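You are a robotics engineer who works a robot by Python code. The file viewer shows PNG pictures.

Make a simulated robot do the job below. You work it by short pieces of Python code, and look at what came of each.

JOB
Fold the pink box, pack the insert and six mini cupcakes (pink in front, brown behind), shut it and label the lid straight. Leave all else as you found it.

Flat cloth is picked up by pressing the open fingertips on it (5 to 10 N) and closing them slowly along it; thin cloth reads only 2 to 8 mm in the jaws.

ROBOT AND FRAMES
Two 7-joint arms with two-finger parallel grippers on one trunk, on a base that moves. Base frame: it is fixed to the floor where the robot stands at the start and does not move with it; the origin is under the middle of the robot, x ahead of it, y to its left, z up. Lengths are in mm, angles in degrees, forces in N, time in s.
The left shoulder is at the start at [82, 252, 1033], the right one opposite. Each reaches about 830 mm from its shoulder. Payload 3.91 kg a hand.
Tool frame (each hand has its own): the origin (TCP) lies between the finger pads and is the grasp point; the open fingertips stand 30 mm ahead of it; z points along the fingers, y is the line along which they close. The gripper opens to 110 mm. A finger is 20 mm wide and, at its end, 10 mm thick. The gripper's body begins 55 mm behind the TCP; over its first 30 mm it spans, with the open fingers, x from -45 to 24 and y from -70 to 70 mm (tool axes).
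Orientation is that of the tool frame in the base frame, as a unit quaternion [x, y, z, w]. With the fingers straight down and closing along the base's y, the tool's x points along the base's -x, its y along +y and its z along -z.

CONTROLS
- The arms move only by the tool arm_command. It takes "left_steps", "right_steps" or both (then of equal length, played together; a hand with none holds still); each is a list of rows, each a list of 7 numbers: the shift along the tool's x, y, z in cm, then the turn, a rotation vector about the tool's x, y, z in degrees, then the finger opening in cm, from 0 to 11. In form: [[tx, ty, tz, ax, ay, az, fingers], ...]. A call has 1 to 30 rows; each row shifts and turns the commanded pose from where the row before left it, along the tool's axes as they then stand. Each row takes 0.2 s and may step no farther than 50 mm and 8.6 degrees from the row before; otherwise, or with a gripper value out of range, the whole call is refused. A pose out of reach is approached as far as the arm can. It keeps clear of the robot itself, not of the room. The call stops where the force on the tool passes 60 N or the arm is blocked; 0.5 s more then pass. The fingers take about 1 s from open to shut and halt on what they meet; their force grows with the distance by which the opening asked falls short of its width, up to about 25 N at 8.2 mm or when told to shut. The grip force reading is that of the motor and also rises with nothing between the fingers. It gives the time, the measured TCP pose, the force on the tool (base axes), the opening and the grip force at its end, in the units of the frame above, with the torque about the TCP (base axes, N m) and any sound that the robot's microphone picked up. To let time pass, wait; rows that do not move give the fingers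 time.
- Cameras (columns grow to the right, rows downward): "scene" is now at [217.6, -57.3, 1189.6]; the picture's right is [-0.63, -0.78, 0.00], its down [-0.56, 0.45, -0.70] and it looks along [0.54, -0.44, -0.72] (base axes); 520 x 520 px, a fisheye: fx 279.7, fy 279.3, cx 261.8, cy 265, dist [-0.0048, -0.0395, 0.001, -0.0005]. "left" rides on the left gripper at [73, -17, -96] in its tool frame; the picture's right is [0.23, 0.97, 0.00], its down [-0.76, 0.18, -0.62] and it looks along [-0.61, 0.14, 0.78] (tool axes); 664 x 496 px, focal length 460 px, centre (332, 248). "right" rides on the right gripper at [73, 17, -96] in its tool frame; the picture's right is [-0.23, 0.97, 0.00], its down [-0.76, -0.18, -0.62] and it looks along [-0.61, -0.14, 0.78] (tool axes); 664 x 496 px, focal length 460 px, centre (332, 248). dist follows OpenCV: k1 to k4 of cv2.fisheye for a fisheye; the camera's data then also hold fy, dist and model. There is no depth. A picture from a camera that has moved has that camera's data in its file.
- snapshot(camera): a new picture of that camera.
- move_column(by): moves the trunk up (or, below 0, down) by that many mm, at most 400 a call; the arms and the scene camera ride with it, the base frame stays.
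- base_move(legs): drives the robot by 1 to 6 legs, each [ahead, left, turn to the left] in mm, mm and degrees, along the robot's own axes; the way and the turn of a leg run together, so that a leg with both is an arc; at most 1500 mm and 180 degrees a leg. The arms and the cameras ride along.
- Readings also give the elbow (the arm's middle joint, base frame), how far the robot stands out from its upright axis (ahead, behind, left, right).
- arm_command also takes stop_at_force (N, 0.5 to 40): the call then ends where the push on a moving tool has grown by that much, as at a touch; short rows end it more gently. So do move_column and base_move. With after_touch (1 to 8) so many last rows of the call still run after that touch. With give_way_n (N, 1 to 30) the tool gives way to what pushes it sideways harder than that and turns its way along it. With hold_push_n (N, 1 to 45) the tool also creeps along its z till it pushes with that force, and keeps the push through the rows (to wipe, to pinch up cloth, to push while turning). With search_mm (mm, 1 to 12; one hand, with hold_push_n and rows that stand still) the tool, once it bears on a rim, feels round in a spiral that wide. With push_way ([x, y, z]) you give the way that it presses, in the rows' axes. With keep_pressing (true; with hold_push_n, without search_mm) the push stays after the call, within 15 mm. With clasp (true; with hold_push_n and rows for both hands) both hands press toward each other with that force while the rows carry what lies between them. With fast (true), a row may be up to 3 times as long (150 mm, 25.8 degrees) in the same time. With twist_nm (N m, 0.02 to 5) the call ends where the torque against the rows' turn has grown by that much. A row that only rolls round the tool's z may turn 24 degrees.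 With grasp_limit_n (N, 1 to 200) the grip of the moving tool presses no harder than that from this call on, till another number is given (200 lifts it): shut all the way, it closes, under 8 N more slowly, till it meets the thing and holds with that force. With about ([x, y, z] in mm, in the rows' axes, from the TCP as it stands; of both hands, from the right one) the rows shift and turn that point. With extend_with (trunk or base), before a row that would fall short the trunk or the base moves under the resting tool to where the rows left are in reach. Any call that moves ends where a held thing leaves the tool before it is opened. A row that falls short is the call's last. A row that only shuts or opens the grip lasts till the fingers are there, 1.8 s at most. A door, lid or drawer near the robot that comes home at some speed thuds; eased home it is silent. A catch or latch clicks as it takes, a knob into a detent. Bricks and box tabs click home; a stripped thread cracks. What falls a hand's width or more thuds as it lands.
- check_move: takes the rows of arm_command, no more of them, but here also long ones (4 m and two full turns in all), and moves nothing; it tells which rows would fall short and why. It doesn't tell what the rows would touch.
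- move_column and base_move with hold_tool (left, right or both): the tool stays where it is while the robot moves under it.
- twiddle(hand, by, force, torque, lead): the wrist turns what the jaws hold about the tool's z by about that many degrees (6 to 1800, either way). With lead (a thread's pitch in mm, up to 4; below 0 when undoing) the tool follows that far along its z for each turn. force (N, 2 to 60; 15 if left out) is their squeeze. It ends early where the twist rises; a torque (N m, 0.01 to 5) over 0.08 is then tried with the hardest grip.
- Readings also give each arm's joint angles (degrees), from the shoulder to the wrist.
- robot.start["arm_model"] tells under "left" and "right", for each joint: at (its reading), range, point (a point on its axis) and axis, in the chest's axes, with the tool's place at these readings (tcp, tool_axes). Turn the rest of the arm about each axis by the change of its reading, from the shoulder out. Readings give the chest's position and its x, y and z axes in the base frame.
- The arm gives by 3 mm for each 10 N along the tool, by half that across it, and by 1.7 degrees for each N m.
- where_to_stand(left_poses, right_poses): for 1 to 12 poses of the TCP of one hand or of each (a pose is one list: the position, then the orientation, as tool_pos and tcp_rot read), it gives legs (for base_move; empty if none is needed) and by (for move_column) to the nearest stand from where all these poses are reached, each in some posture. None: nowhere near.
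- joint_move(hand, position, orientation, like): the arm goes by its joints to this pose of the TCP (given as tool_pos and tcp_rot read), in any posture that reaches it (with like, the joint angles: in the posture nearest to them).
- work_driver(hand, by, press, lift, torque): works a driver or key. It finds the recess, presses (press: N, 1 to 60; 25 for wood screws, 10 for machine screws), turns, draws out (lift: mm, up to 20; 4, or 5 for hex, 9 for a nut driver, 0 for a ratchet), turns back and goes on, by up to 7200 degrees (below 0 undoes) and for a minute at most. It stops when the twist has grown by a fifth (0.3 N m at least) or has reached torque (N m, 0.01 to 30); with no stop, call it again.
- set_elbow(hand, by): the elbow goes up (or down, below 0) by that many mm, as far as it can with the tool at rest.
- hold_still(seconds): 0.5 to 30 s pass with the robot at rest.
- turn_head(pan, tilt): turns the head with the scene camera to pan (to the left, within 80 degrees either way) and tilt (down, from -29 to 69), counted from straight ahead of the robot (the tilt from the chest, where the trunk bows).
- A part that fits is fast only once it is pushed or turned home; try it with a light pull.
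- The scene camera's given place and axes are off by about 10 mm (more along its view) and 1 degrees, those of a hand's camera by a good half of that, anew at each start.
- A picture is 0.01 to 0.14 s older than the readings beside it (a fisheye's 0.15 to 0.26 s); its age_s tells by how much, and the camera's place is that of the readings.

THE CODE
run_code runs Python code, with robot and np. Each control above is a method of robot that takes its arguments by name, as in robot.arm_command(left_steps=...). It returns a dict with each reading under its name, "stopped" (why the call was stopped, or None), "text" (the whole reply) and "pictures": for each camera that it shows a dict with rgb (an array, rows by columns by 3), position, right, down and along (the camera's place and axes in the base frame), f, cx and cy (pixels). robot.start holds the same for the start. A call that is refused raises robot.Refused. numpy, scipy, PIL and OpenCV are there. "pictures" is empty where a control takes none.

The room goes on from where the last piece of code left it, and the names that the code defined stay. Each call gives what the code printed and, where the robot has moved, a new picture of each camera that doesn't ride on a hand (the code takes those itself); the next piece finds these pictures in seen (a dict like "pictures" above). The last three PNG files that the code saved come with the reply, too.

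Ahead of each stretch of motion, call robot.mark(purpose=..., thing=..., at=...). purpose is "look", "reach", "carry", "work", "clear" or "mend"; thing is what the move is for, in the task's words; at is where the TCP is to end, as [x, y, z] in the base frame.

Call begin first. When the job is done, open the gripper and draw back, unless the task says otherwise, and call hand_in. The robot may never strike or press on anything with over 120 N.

Request:
begin()

```text
The code runs in /workdir/runs/start0.
time: 0.0
left_tool_pos: [428.4, -55.9, 920.8]
left_tcp_rot: [-0.001, 1.0, 0.0, 0.0]
left_wrist_force: [0.1, 0.3, 1.0]
left_ft_torque: [0.04, -0.01, 0.0]
left_gripper_width: 110.0
left_gripper_force: 0.0
left_joint angles: [120.8, 2.8, -73.4, 96.7, -91.2, 106.7, -86.7]
left_elbow: [416.0, 239.9, 1022.3]
right_tool_pos: [340.9, -492.5, 973.8]
right_tcp_rot: [0.0, 1.0, -0.001, 0.002]
right_wrist_force: [0.2, -0.7, 0.9]
right_ft_torque: [-0.01, -0.04, 0.03]
right_gripper_width: 110.2
right_gripper_force: 0.0
right_joint angles: [-23.7, 84.1, 85.0, 119.3, 101.0, -115.2, 25.8]
right_elbow: [81.5, -585.8, 1028.5]
trunk travel left (down, up): [-294.0, 220.0]
robot x, y, heading: [0.7, 0.9, 0.2]
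stands out: [491.0, 316.0, 316.0, 650.0]
chest position: [65.0, -0.5, 1044.4]
chest axes: [[0.8297, 0.0, -0.5583], [0.0, 1.0, 0.0], [0.5583, 0.0, 0.8297]]
head pan, tilt: [-39.0, 45.9]
at 0 s; pictures: scene
```

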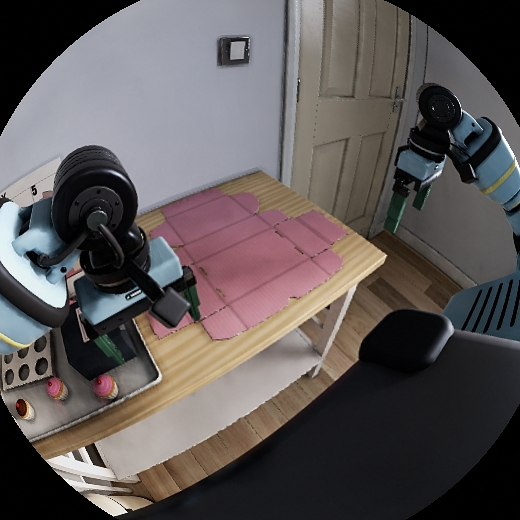

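```python
import numpy as np, cv2, os
from PIL import Image
print(robot.start.keys())
for k,v in robot.start.items():
    if k not in ('pictures','text'): print(k, v)
P={}
for c in ['scene','left','right']:
    r=robot.snapshot(camera=c)
    p=r['pictures'][c]; P[c]=p
    print(c,{k:v for k,v in p.items() if k!='rgb'})
    im=Image.fromarray(p['rgb'])
    s=2.5 if c=='scene' else 1.5
    im.resize((int(im.width*s),int(im.height*s)),Image.LANCZOS).save(c+'.png')
print(os.getcwd())
```

```text
dict_keys(['stopped', 'text', 'time', 'left_tool_pos', 'left_tcp_rot', 'left_wrist_force', 'left_ft_torque', 'left_gripper_width', 'left_gripper_force', 'left_joint angles', 'left_elbow', 'right_tool_pos', 'right_tcp_rot', 'right_wrist_force', 'right_ft_torque', 'right_gripper_width', 'right_gripper_force', 'right_joint angles', 'right_elbow', 'trunk travel left (down, up)', 'robot x, y, heading', 'stands out', 'chest position', 'chest axes', 'head pan, tilt', 'pictures', 'arm_model'])
stopped None
time 0.0
left_tool_pos [428.4, -55.9, 920.8]
left_tcp_rot [-0.001, 1.0, 0.0, 0.0]
left_wrist_force [0.1, 0.3, 1.0]
left_ft_torque [0.04, -0.01, 0.0]
left_gripper_width 110.0
left_gripper_force 0.0
left_joint angles [120.8, 2.8, -73.4, 96.7, -91.2, 106.7, -86.7]
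left_elbow [416.0, 239.9, 1022.3]
right_tool_pos [340.9, -492.5, 973.8]
right_tcp_rot [0.0, 1.0, -0.001, 0.002]
right_wrist_force [0.2, -0.7, 0.9]
right_ft_torque [-0.01, -0.04, 0.03]
right_gripper_width 110.2
right_gripper_force 0.0
right_joint angles [-23.7, 84.1, 85.0, 119.3, 101.0, -115.2, 25.8]
right_elbow [81.5, -585.8, 1028.5]
trunk travel left (down, up) [-294.0, 220.0]
robot x, y, heading [0.7, 0.9, 0.2]
stands out [491.0, 316.0, 316.0, 650.0]
chest position [65.0, -0.5, 1044.4]
chest axes [[0.8297, 0.0, -0.5583], [0.0, 1.0, 0.0], [0.5583, 0.0, 0.8297]]
head pan, tilt [-39.0, 45.9]
arm_model {'left': {'at': [120.83, 2.85, -73.4, 96.75, -91.22, 106.7, -86.67], 'range': [[-66.0, 170.0], [-23.0, 147.0], [-147.0, 147.0], [2.0, 144.0], [-164.0, 164.0], [-115.0, 115.0], [-172.0, 172.0]], 'point': [[20.0, 182.0, 0.0], [20.0, 252.0, 0.0], [105.6, 257.0, 51.1], [302.3, 239.8, 178.4], [307.2, 143.9, 215.1], [264.3, -55.9, 258.5], [295.0, -55.8, 212.8]], 'axis': [[0.0, -1.0, 0.0], [-0.5125, 0.0, 0.8587], [-0.8576, -0.0497, -0.5119], [0.5033, -0.2853, -0.8156], [0.2055, 0.9564, -0.2077], [0.8284, -0.057, 0.5573], [-0.5582, -0.0004, 0.8297]], 'slides': [False, False, False, False, False, False, False], 'tcp': [370.4, -55.8, 100.8], 'tool_axes': [[-0.8297, -0.0011, -0.5582], [-0.0011, 1.0, -0.0003], [0.5582, 0.0004, -0.8297]]}, 'right': {'at': [-23.66, 84.06, 85.04, 119.27, 101.0, -115.17, 25.84], 'range': [[-66.0, 170.0], [-23.0, 147.0], [-147.0, 147.0], [2.0, 144.0], [-164.0, 164.0], [-115.0, 115.0], [-172.0, 172.0]], 'point': [[20.0, -182.0, 0.0], [20.0, -252.0, 0.0], [15.9, -351.3, -9.5], [20.5, -586.1, -5.4], [69.3, -574.7, 84.4], [160.4, -491.9, 253.1], [191.2, -492.0, 207.6]], 'axis': [[0.0, -1.0, 0.0], [-0.9159, 0.0, 0.4014], [-0.0416, -0.9946, -0.0948], [-0.878, -0.0089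, 0.4786], [0.4363, 0.3963, 0.8078], [0.3608, -0.8995, 0.2463], [0.5605, -0.002, -0.8282]], 'slides': [False, False, False, False, False, False, False], 'tcp': [266.9, -492.3, 95.8], 'tool_axes': [[-0.8282, -0.0012, -0.5605], [0.0001, 1.0, -0.0023], [0.5605, -0.002, -0.8282]]}}
scene {'position': array([ 217.6,  -57.3, 1189.6]), 'right': array([-0.63  , -0.7766,  0.    ]), 'down': array([-0.5582,  0.4528, -0.6953]), 'along': array([ 0.54  , -0.438 , -0.7187]), 'f': 279.7, 'cx': 261.8, 'cy': 265.0, 'fy': 279.3, 'dist': array([-0.0048, -0.0395,  0.001 , -0.0005]), 'model': 'fisheye', 'age_s': 0.178}
left {'position': array([ 355.4,  -73.4, 1017.2]), 'right': array([-0.2255,  0.9743,  0.0013]), 'down': array([0.7626, 0.1757, 0.6224]), 'along': array([ 0.6062,  0.1413, -0.7826]), 'f': 460.1, 'cx': 332.0, 'cy': 248.0, 'age_s': 0.053}
right {'position': array([ 267. , -473.9, 1069.3]), 'right': array([ 2.255e-01,  9.742e-01, -3.000e-04]), 'down': array([ 0.7593, -0.1755,  0.6266]), 'along': array([ 0.6104, -0.1416, -0.7793]), 'f': 460.1, 'cx': 332.0, 'cy': 248.0, 'age_s': 0.021}
/workdir/runs/start0
at 0 s; pictures: scene.png, left.png, right.png
```

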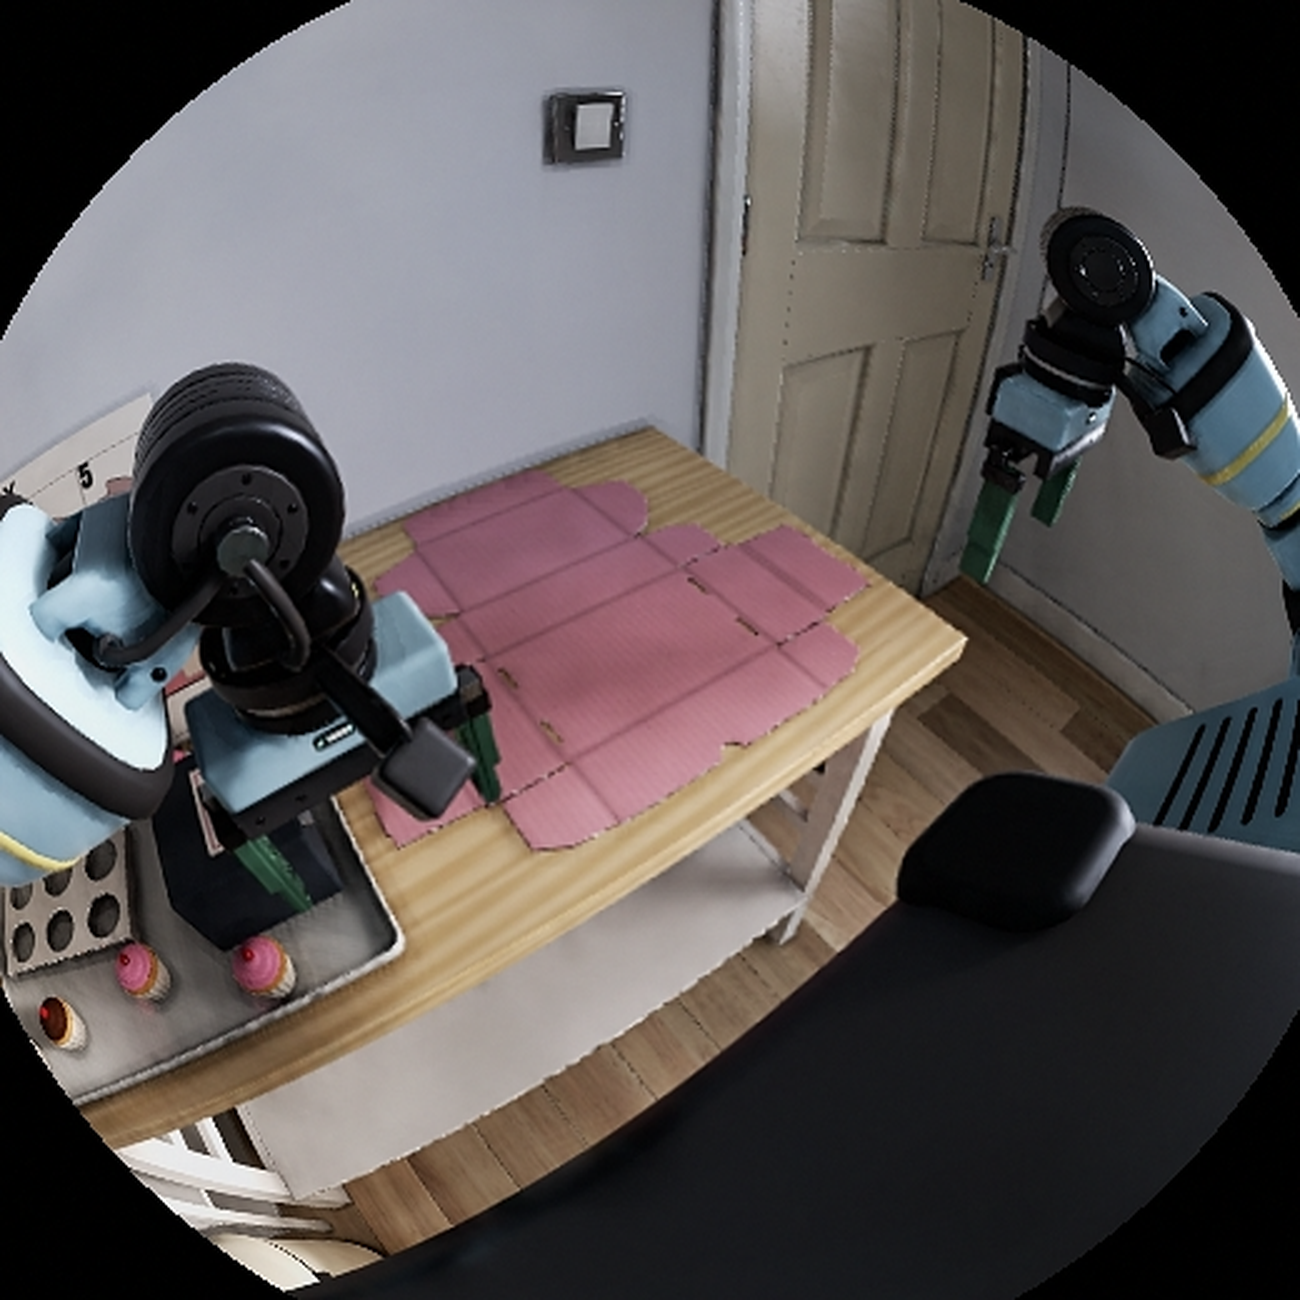

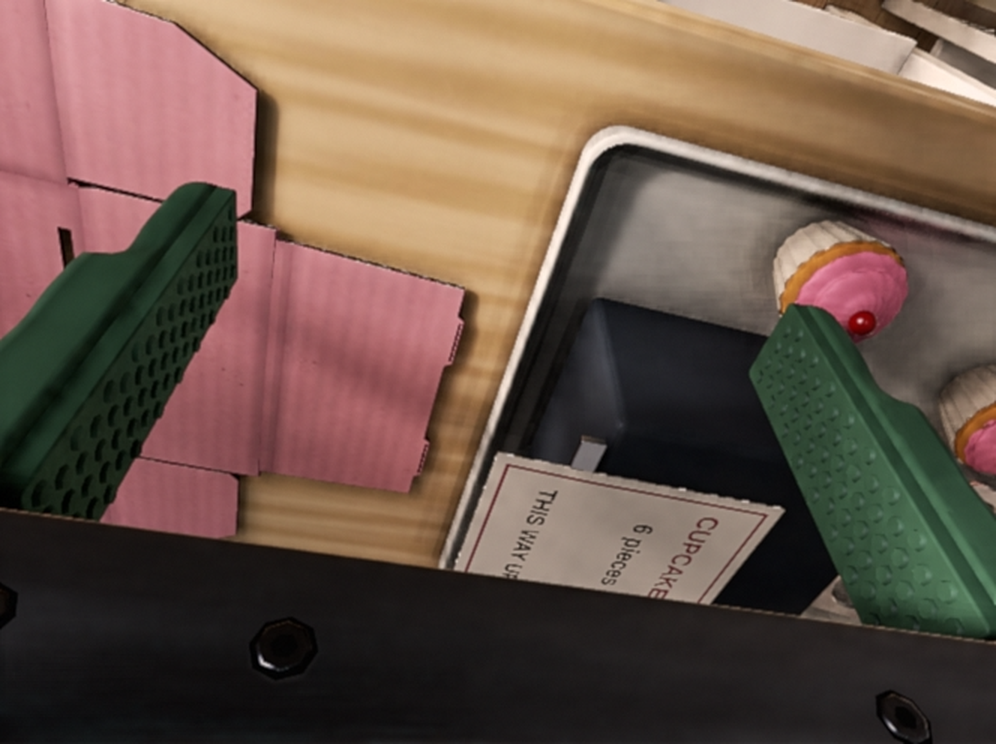

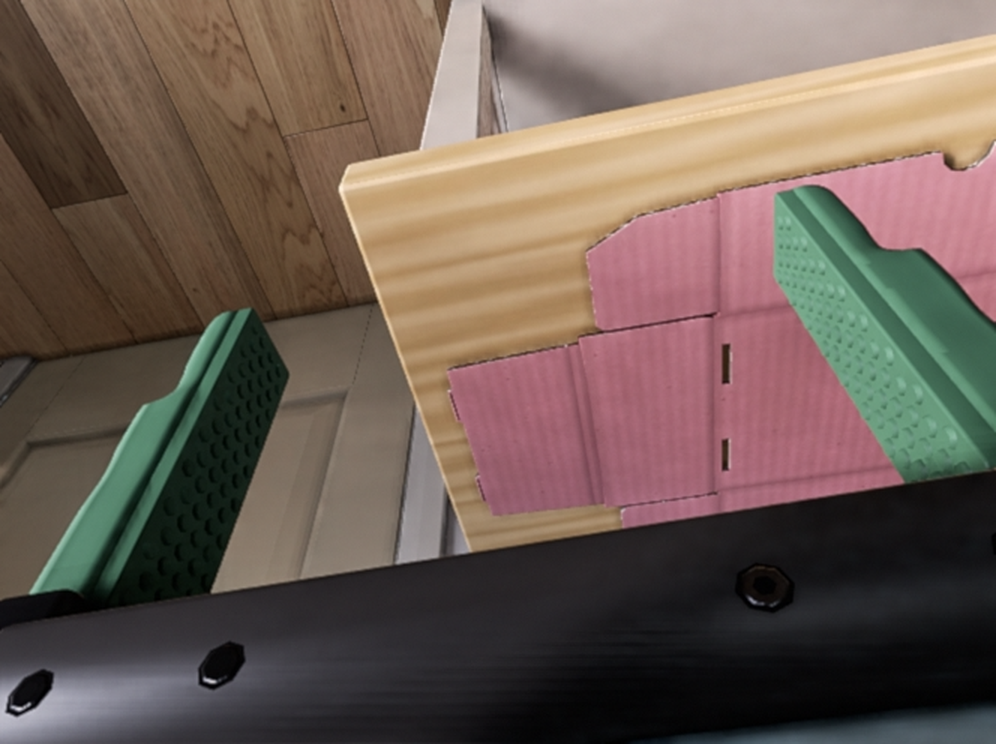

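```python
from scipy.spatial.transform import Rotation as Rot, Slerp
from PIL import ImageDraw
def ray(p,u,v):
    if p.get('model')=='fisheye':
        K=np.array([[p['f'],0,p['cx']],[0,p['fy'],p['cy']],[0,0,1.]])
        x=(u-p['cx'])/p['f']; y=(v-p['cy'])/p['fy']; rd=np.hypot(x,y); th=rd; k=p['dist']
        for _ in range(30):
            f=th*(1+k[0]*th**2+k[1]*th**4+k[2]*th**6+k[3]*th**8)-rd
            df=1+3*k[0]*th**2+5*k[1]*th**4+7*k[2]*th**6+9*k[3]*th**8
            th-=f/df
        d=np.array([np.sin(th)*x/max(rd,1e-9),np.sin(th)*y/max(rd,1e-9),np.cos(th)])
    else:
        d=np.array([(u-p['cx'])/p['f'],(v-p['cy'])/p['f'],1.])
    w=d[0]*p['right']+d[1]*p['down']+d[2]*p['along']
    return np.array(p['position'],float),w/np.linalg.norm(w)
def proj(p,X):
    X=np.asarray(X,float); d=X-p['position']
    x=d@p['right'];y=d@p['down'];z=d@p['along']
    if p.get('model')=='fisheye':
        r=np.hypot(x,y); th=np.arctan2(r,z);k=p['dist']
        rd=th*(1+k[0]*th**2+k[1]*th**4+k[2]*th**6+k[3]*th**8)
        return np.stack([p['cx']+p['f']*rd*x/np.maximum(r,1e-9),p['cy']+p['fy']*rd*y/np.maximum(r,1e-9)],-1)
    return np.stack([p['cx']+p['f']*x/z,p['cy']+p['f']*y/z],-1)
def onz(p,u,v,z):
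    o,d=ray(p,u,v); return o+d*(z-o[2])/d[2]
def tri(*obs):
    A=np.zeros((3,3));b=np.zeros(3);rs=[]
    for p,u,v in obs:
        o,d=ray(p,u,v);M=np.eye(3)-np.outer(d,d);A+=M;b+=M@o;rs.append((o,M))
    X=np.linalg.solve(A,b)
    return X,[round(float(np.linalg.norm(M@(X-o))),1) for o,M in rs]
np.set_printoptions(precision=1,suppress=True)
def S(u,v): return (P['scene'],(u+.5)/2.5-.5,(v+.5)/2.5-.5)
def L(u,v): return (P['left'],(u+.5)/1.5-.5,(v+.5)/1.5-.5)
def R(u,v): return (P['right'],(u+.5)/1.5-.5,(v+.5)/1.5-.5)
print('table corner',tri(S(968,637),R(347,165)))
print('R inner front corner',tri(S(868,581),R(447,369)))
print('R inner back corner',tri(S(783,525),R(491,515)))
print('notch',tri(S(722,748),R(943,153)))
print('R slot1',tri(S(748,626),R(727,363)))
print('R slot2',tri(S(698,584),R(727,454)))
print('L inner front corner',tri(S(398,848),L(465,288)))
print('L ear',tri(S(536,849),L(257,90)))
print('L base corner',tri(S(568,764),L(68,180)))
print('cherry',tri(S(247,956),L(861,323)))
def ortho(p,z,x0,x1,y0,y1,s=2.0):
    # top view: up=+x, left=+y
    H=int((x1-x0)*s);W=int((y1-y0)*s)
    xs=x1-(np.arange(H)+.5)/s; ys=y1-(np.arange(W)+.5)/s
    X=np.stack(list(np.meshgrid(xs,ys,indexing='ij'))+[np.full((H,W),z)],-1)
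    uv=proj(p,X).astype(np.float32)
    im=cv2.remap(p['rgb'],uv[...,0],uv[...,1],cv2.INTER_CUBIC)
    return im
def grid(im,x0,x1,y0,y1,s,st=50):
    im=Image.fromarray(im);d=ImageDraw.Draw(im)
    for x in range(int(np.ceil(x0/st)*st),int(x1)+1,st):
        for y in range(int(np.ceil(y0/st)*st),int(y1)+1,st):
            u=(y1-y)*s;v=(x1-x)*s
            d.line([u-3,v,u+3,v],fill=(0,255,255));d.line([u,v-3,u,v+3],fill=(0,255,255))
        d.text((2,(x1-x)*s-10),str(x),fill=(255,255,0))
    for y in range(int(np.ceil(y0/st)*st),int(y1)+1,st): d.text(((y1-y)*s+2,2),str(y),fill=(255,255,0))
    return im
```

```text
table corner (array([ 375.3, -570. ,  762.4]), [2.5, 2.5])
R inner front corner (array([ 496. , -557. ,  762.4]), [2.1, 2.1])
R inner back corner (array([ 618.6, -560.2,  764.2]), [5.0, 5.0])
notch (array([ 433.9, -301.3,  759.1]), [3.4, 3.4])
R slot1 (array([ 517.6, -404.9,  773. ]), [2.5, 2.5])
R slot2 (array([ 586.5, -407.1,  775.5]), [2.3, 2.3])
L inner front corner (array([481.2, -56.7, 808.6]), [1.6, 1.6])
L ear (array([ 440.7, -135.8,  780.8]), [0.6, 0.6])
L base corner (array([ 472.6, -187. ,  804. ]), [1.8, 1.8])
cherry (array([443.1,  57.7, 846.9]), [1.4, 1.4])
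at 0 s; pictures: none, as the robot has not moved
```

```python
for c in ['scene','left','right']:
    im=ortho(P[c],764,340,950,-620,200,1.5)
    grid(im,340,950,-620,200,1.5).save('o_'+c+'.png')
```

```text
at 0 s; pictures: o_scene.png, o_left.png, o_right.png
```

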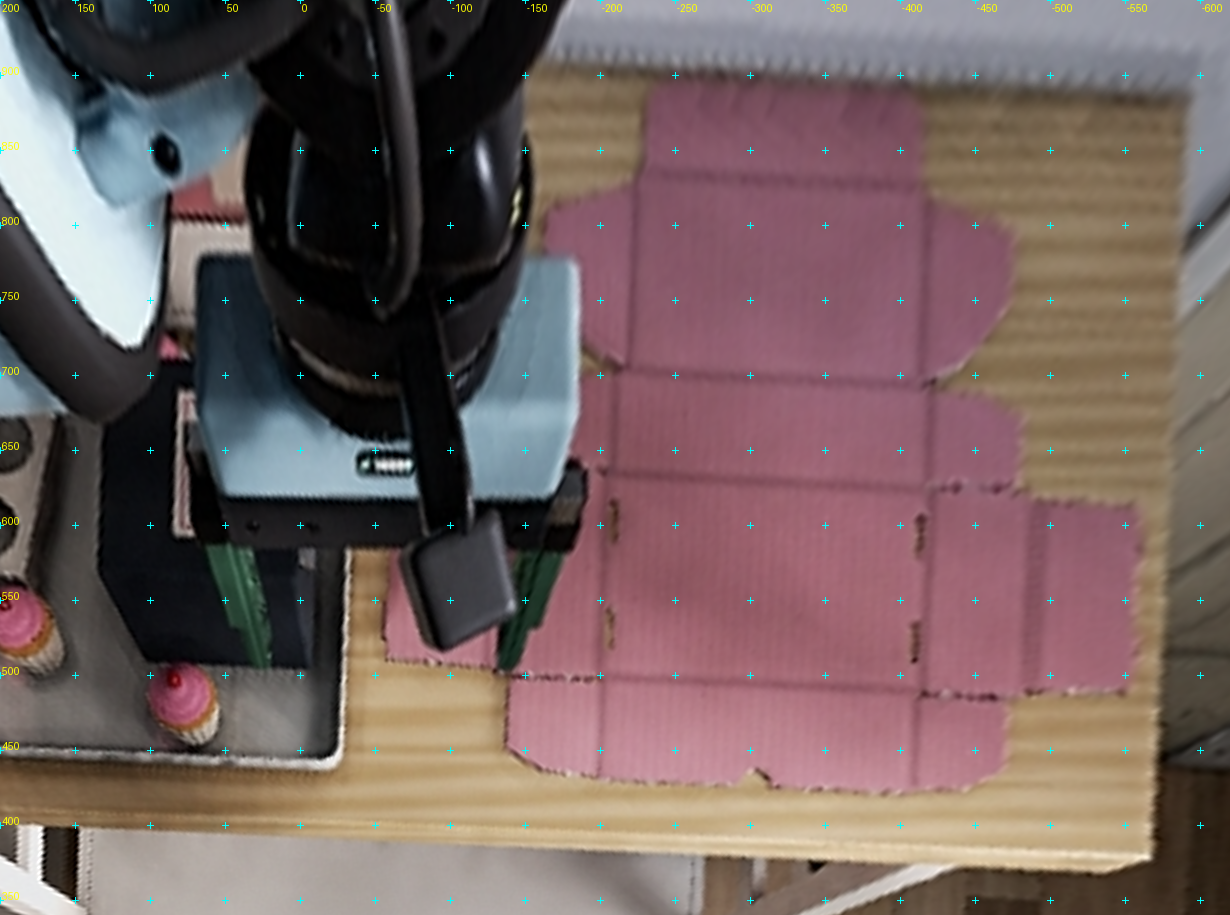

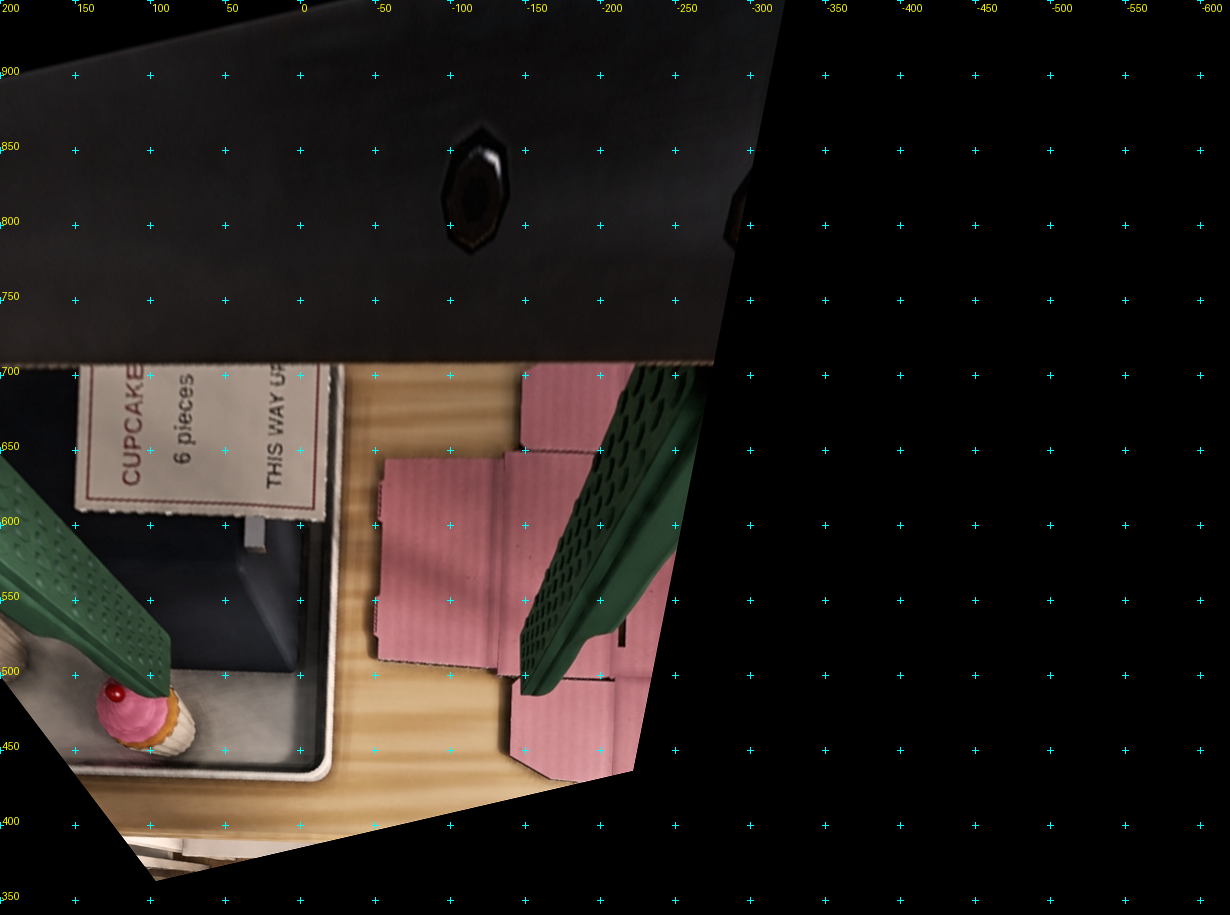

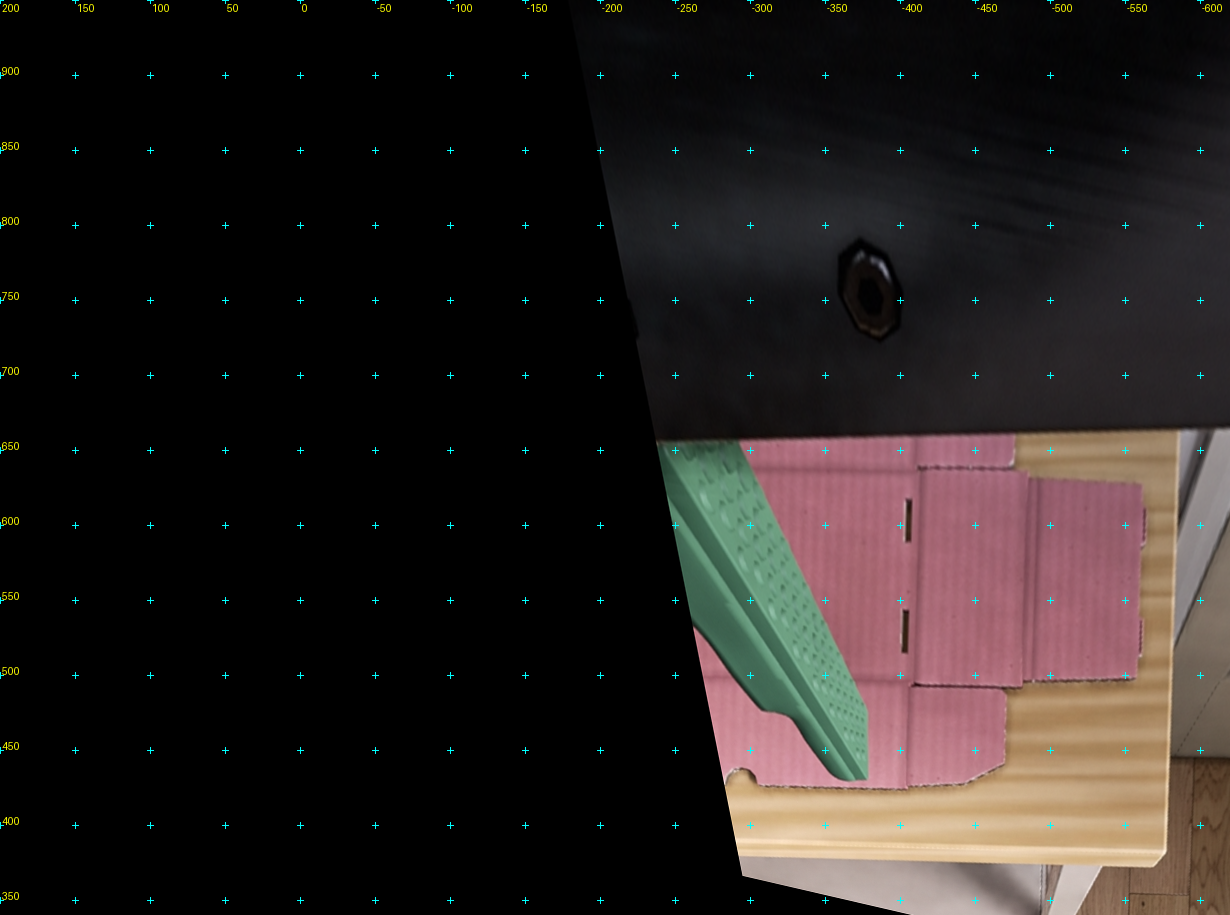

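```python
robot.mark(purpose="look",thing="tray with insert, cupcakes and label",at=[428.4,-55.9,920.8])
r=robot.turn_head(pan=18,tilt=35)
print(r['text'])
def snap(c,name=None,s=None,crop=None):
    p=robot.snapshot(camera=c)['pictures'][c]
    im=Image.fromarray(p['rgb'])
    if s is None: s=2.5 if c=='scene' else 1.5
    if crop: im=im.crop(crop)
    im.resize((int(im.width*s),int(im.height*s)),Image.LANCZOS).save((name or c)+'.png')
    return p
P['s1']=snap('scene')
print({k:v for k,v in P['s1'].items() if k!='rgb'})
```

```text
time: 1.7
left_tool_pos: [428.4, -55.9, 920.8]
left_tcp_rot: [-0.001, 1.0, 0.0, 0.0]
left_wrist_force: [0.4, 0.0, -0.2]
left_ft_torque: [0.0, -0.02, 0.03]
left_gripper_width: 110.0
left_gripper_force: 0.0
left_joint angles: [120.8, 2.8, -73.4, 96.7, -91.2, 106.7, -86.7]
left_elbow: [416.0, 239.9, 1022.3]
right_tool_pos: [340.9, -492.5, 973.8]
right_tcp_rot: [0.0, 1.0, -0.001, 0.002]
right_wrist_force: [0.2, 0.5, 0.3]
right_ft_torque: [0.03, -0.01, 0.0]
right_gripper_width: 110.2
right_gripper_force: 0.0
right_joint angles: [-23.7, 84.1, 85.0, 119.3, 101.0, -115.2, 25.8]
right_elbow: [81.5, -585.8, 1028.5]
trunk travel left (down, up): [-294.0, 220.0]
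robot x, y, heading: [0.7, 0.9, 0.2]
stands out: [491.0, 316.0, 316.0, 650.0]
chest position: [65.0, -0.5, 1044.4]
chest axes: [[0.8297, 0.0, -0.5583], [0.0, 1.0, 0.0], [0.5583, 0.0, 0.8297]]
head pan, tilt: [17.9, 35.0]
{'position': array([ 242.4,   30.9, 1207.9]), 'right': array([ 0.3, -1. ,  0. ]), 'down': array([-0.5, -0.2, -0.8]), 'along': array([ 0.8,  0.3, -0.6]), 'f': 279.7, 'cx': 261.8, 'cy': 265.0, 'fy': 279.3, 'dist': array([-0., -0.,  0., -0.]), 'model': 'fisheye', 'age_s': 0.175}
at 2 s; pictures: scene, scene.png
```

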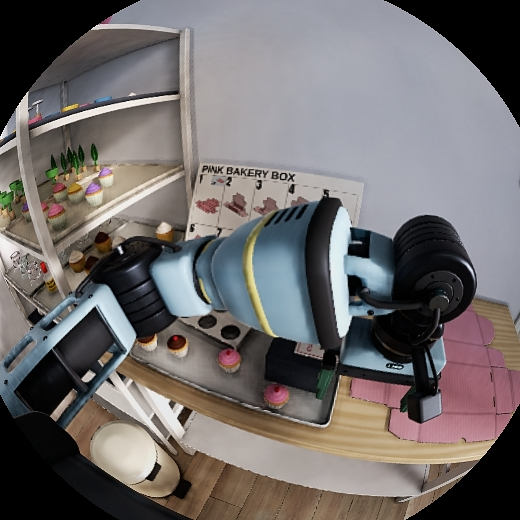

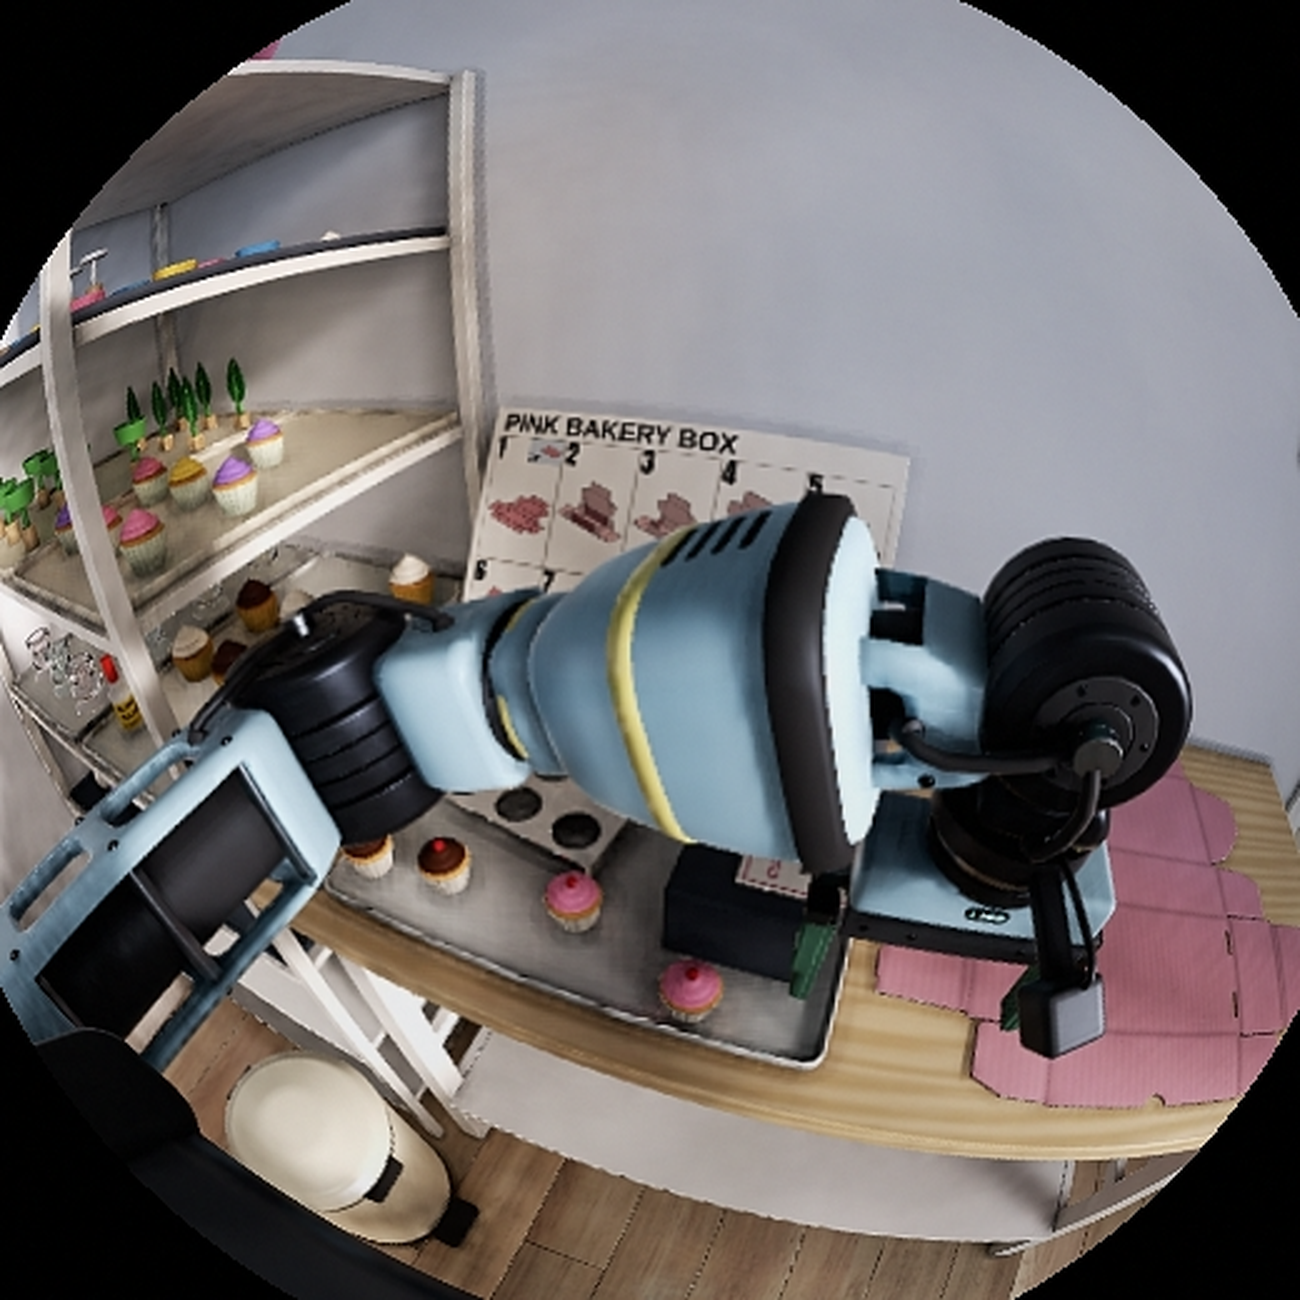

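```python
for uv in [(965,578),(1180,715),(925,598),(785,942),(1060,645)]:
    print(uv,onz(*S(*uv),0))
def S1(u,v): return (P['s1'],(u+.5)/2.5-.5,(v+.5)/2.5-.5)
def onx(p,u,v,x):
    o,d=ray(p,u,v); return o+d*(x-o[0])/d[0]
for uv in [(502,408),(909,457),(470,590)]:
    print(uv,onx(*S1(*uv),900))
print('card5',tri(S(87,476),S1(817,484)))
print('cherry1',tri(S(247,956),L(861,323),S1(692,974)))
print('cherry2',tri(S(125,962),S1(572,882)))
print('cherry3',tri(S(45,1013),S1(438,847)))
print('notch',tri(S(722,748),R(943,153),S1(1165,1105)))
for uv in [(463,70),(40,320),(165,740)]:
    print(uv,ray(*S1(*uv))[1]*100)
for uv in [(435,1135),(480,1135),(1000,1255)]:
    print(uv,onz(*S1(*uv),0))
im=ortho(P['s1'],764,340,950,-400,500,1.4)
grid(im,340,950,-400,500,1.4).save('o_scene.png')
```

```text
(965, 578) [  809.8 -1706.8     0. ]
(1180, 715) [   40.7 -1785.1     0. ]
(925, 598) [  836.3 -1521.1     0. ]
(785, 942) [ 422.9 -523.8    0. ]
(1060, 645) [  458.8 -1698.7     0. ]
(502, 408) [ 900.   419.6 1025.9]
(909, 457) [ 900.    -9.2 1016.9]
(470, 590) [900.  493.6 784.1]
card5 (array([914.5,  77. , 971.8]), [2.6, 2.6])
cherry1 (array([454.5,  71. , 826.8]), [7.0, 2.6, 4.8])
cherry2 (array([533.5, 190.7, 776.4]), [2.2, 2.2])
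cherry3 (array([527.5, 306.8, 777.9]), [3.8, 3.8])
notch (array([ 428.6, -302.9,  763. ]), [7.5, 1.3, 6.8])
(463, 70) [80.9 52.  27.5]
(40, 320) [37.3 92.5  7.3]
(165, 740) [ 33.   79.1 -51.6]
(435, 1135) [420.3 486.    0. ]
(480, 1135) [456.8 413.8   0. ]
(1000, 1255) [ 413.7 -520.8    0. ]
at 2 s; pictures: o_scene.png
```

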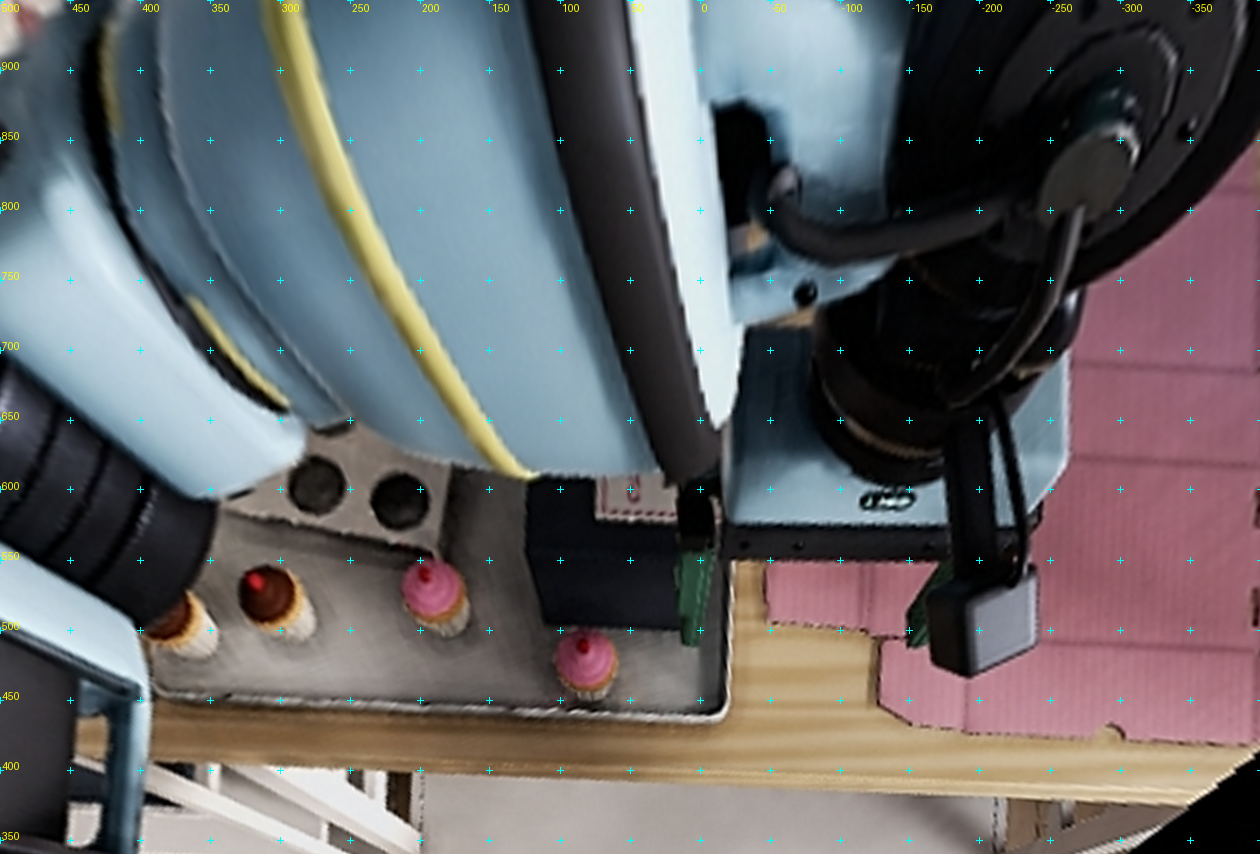

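```python
print('label top',tri(L(783,508),S1(737,884),S(190,772)))
ST={'last':r}
def upd(r):
    ST['last']=r; return r
def meas(h):
    r=ST['last']; return np.array(r[h+'_tool_pos'],float),Rot.from_quat(r[h+'_tcp_rot'])
CMD={h:meas(h) for h in ('left','right')}
GR={'left':110.,'right':110.}
def U(v): v=np.asarray(v,float); return v/np.linalg.norm(v)
def ori(z,y):
    z=U(z); y=np.asarray(y,float); y=U(y-z*(y@z)); return Rot.from_matrix(np.column_stack([np.cross(y,z),y,z]))
DOWN=ori([0,0,-1],[0,1,0])
def rx(a): return Rot.from_euler('x',a,degrees=True)
def ry(a): return Rot.from_euler('y',a,degrees=True)
def rz(a): return Rot.from_euler('z',a,degrees=True)
def ang(a,b): return np.degrees((a.inv()*b).magnitude())
def seg(a,b,v=40,w=7.5,n=None,ease=False):
    # a,b=(p,R,g) -> list of poses (without a)
    if n is None: n=max(1,int(np.ceil(max(np.linalg.norm(b[0]-a[0])/v,ang(a[1],b[1])/w)-1e-6)))
    sl=Slerp([0,1],Rot.concatenate([a[1],b[1]]))
    out=[]
    for i in range(1,n+1):
        t=i/n
        out.append((a[0]+(np.asarray(b[0],float)-a[0])*t,sl(t),a[2]+(b[2]-a[2])*t))
    return out
def cur(h): return (CMD[h][0].copy(),CMD[h][1],GR[h])
def path(h,wps,start=None):
    # wps: (p,R,g[,v])
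    a=start or cur(h); out=[]
    for w in wps:
        b=(np.asarray(w[0],float),w[1] if w[1] is not None else a[1],w[2] if w[2] is not None else a[2])
        out+=seg(a,b,v=w[3] if len(w)>3 else 40); a=b
    return out
def torows(a,poses):
    rows=[];p,Rr=a[0],a[1]
    for q,Q,g in poses:
        t=Rr.inv().apply(q-p)/10; rv=np.degrees((Rr.inv()*Q).as_rotvec())
        rows.append([float(x) for x in (*t,*rv,np.clip(g/10,0,11))]); p,Rr=q,Q
    return rows
def stretch(ps,a,n):
    if len(ps)==n: return ps
    al=[a]+ps; m=len(ps); sl=Slerp(np.arange(m+1),Rot.concatenate([x[1] for x in al])); out=[]
    for t in np.linspace(0,m,n+1)[1:]:
        i=min(int(t),m-1);f=t-i
        out.append((al[i][0]*(1-f)+al[i+1][0]*f,sl(t),al[i][2]*(1-f)+al[i+1][2]*f))
    return out
def show(r,hs=('left','right')):
    print('t',r['time'],'stopped:',r['stopped'])
    for h in hs:
        Rr=Rot.from_quat(r[h+'_tcp_rot']).as_matrix()
        print(' ',h,np.array(r[h+'_tool_pos']),'z',np.round(Rr[:,2],2).tolist(),'y',np.round(Rr[:,1],2).tolist(),'F',r[h+'_wrist_force'],'w',r[h+'_gripper_width'],'gf',r[h+'_gripper_force'])
    known=('time','left_','right_','trunk','robot x','stands','chest','head')
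    for l in r['text'].split('\n'):
        if not l.startswith(known): print('  >',l)
def check(left=None,right=None):
    kw={}
    n=max(len(left or []),len(right or []))
    for h,ps in (('left',left),('right',right)):
        if ps:
            ps=stretch(ps,cur(h),n)
            if n>30: ps=stretch(ps,cur(h),30) if False else [ps[int(round(i))] for i in np.linspace(0,n-1,30)]
            kw[h+'_steps']=torows(cur(h),ps)
    r=robot.check_move(**kw); print(r['text']); return r
def go(left=None,right=None,quiet=False,**kw):
    n=max(len(left or []),len(right or []))
    PS={h:stretch(ps,cur(h),n) for h,ps in (('left',left),('right',right)) if ps}
    k=int(np.ceil(n/30)); m=int(np.ceil(n/k))
    for i in range(0,n,m):
        a={h+'_steps':torows(cur(h),ps[i:i+m]) for h,ps in PS.items()}
        r=upd(robot.arm_command(**a,**kw))
        for h,ps in PS.items():
            e=ps[i:i+m][-1]; CMD[h]=(e[0].copy(),e[1]); GR[h]=e[2]
            if r['stopped'] or 'hold_push_n' in kw or 'give_way_n' in kw: CMD[h]=meas(h)
        if r['stopped']: break
    if not quiet: show(r)
    return r
Rl=ry(-40)*DOWN
print(Rl.as_matrix())
ps=path('left',[([480,150,965],Rl,110)])
check(left=ps)
```

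```text
label top (array([494.8,  43.3, 899.4]), [15.2, 23.1, 33.1])
[[-0.8  0.   0.6]
 [ 0.   1.   0. ]
 [-0.6  0.  -0.8]]
every row is in reach
at 2 s; pictures: scene
```

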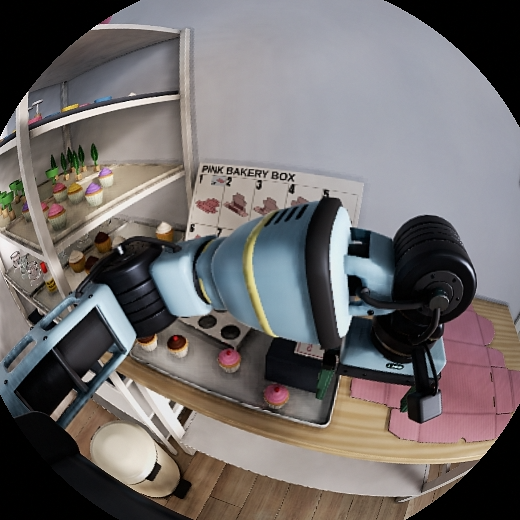

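```python
print('label top',tri(L(783,508),S1(737,884)))
robot.mark(purpose="look",thing="instruction card of the pink box",at=[480,160,975])
ps=path('left',[([435,0,955],ry(-10)*DOWN,110),([480,160,975],Rl,110)])
r=go(left=ps)
print(r['left_elbow'],r['left_joint angles'])
P['l1']=snap('left',s=2.2); P['s2']=snap('scene')
```

```text
label top (array([507.8,  62.4, 861.3]), [3.2, 3.2])
t 3.5 stopped: None
  left [480.4 161.1 976.4] z [0.64, -0.0, -0.76] y [0.01, 1.0, 0.0] F [-0.4, -0.4, 0.0] w 110.0 gf 0.0
  right [ 340.7 -492.5  973.8] z [0.0, -0.0, -1.0] y [0.0, 1.0, -0.0] F [-0.7, 0.2, -1.0] w 110.2 gf 0.0
  > left joints allow a turn about the tool's z of: [80.0, -270.0]
[329.0, 469.1, 1088.3] [135.9, 45.0, -83.6, 134.5, -113.7, 93.7, -92.8]
at 3 s; pictures: scene, left.png, scene.png
```

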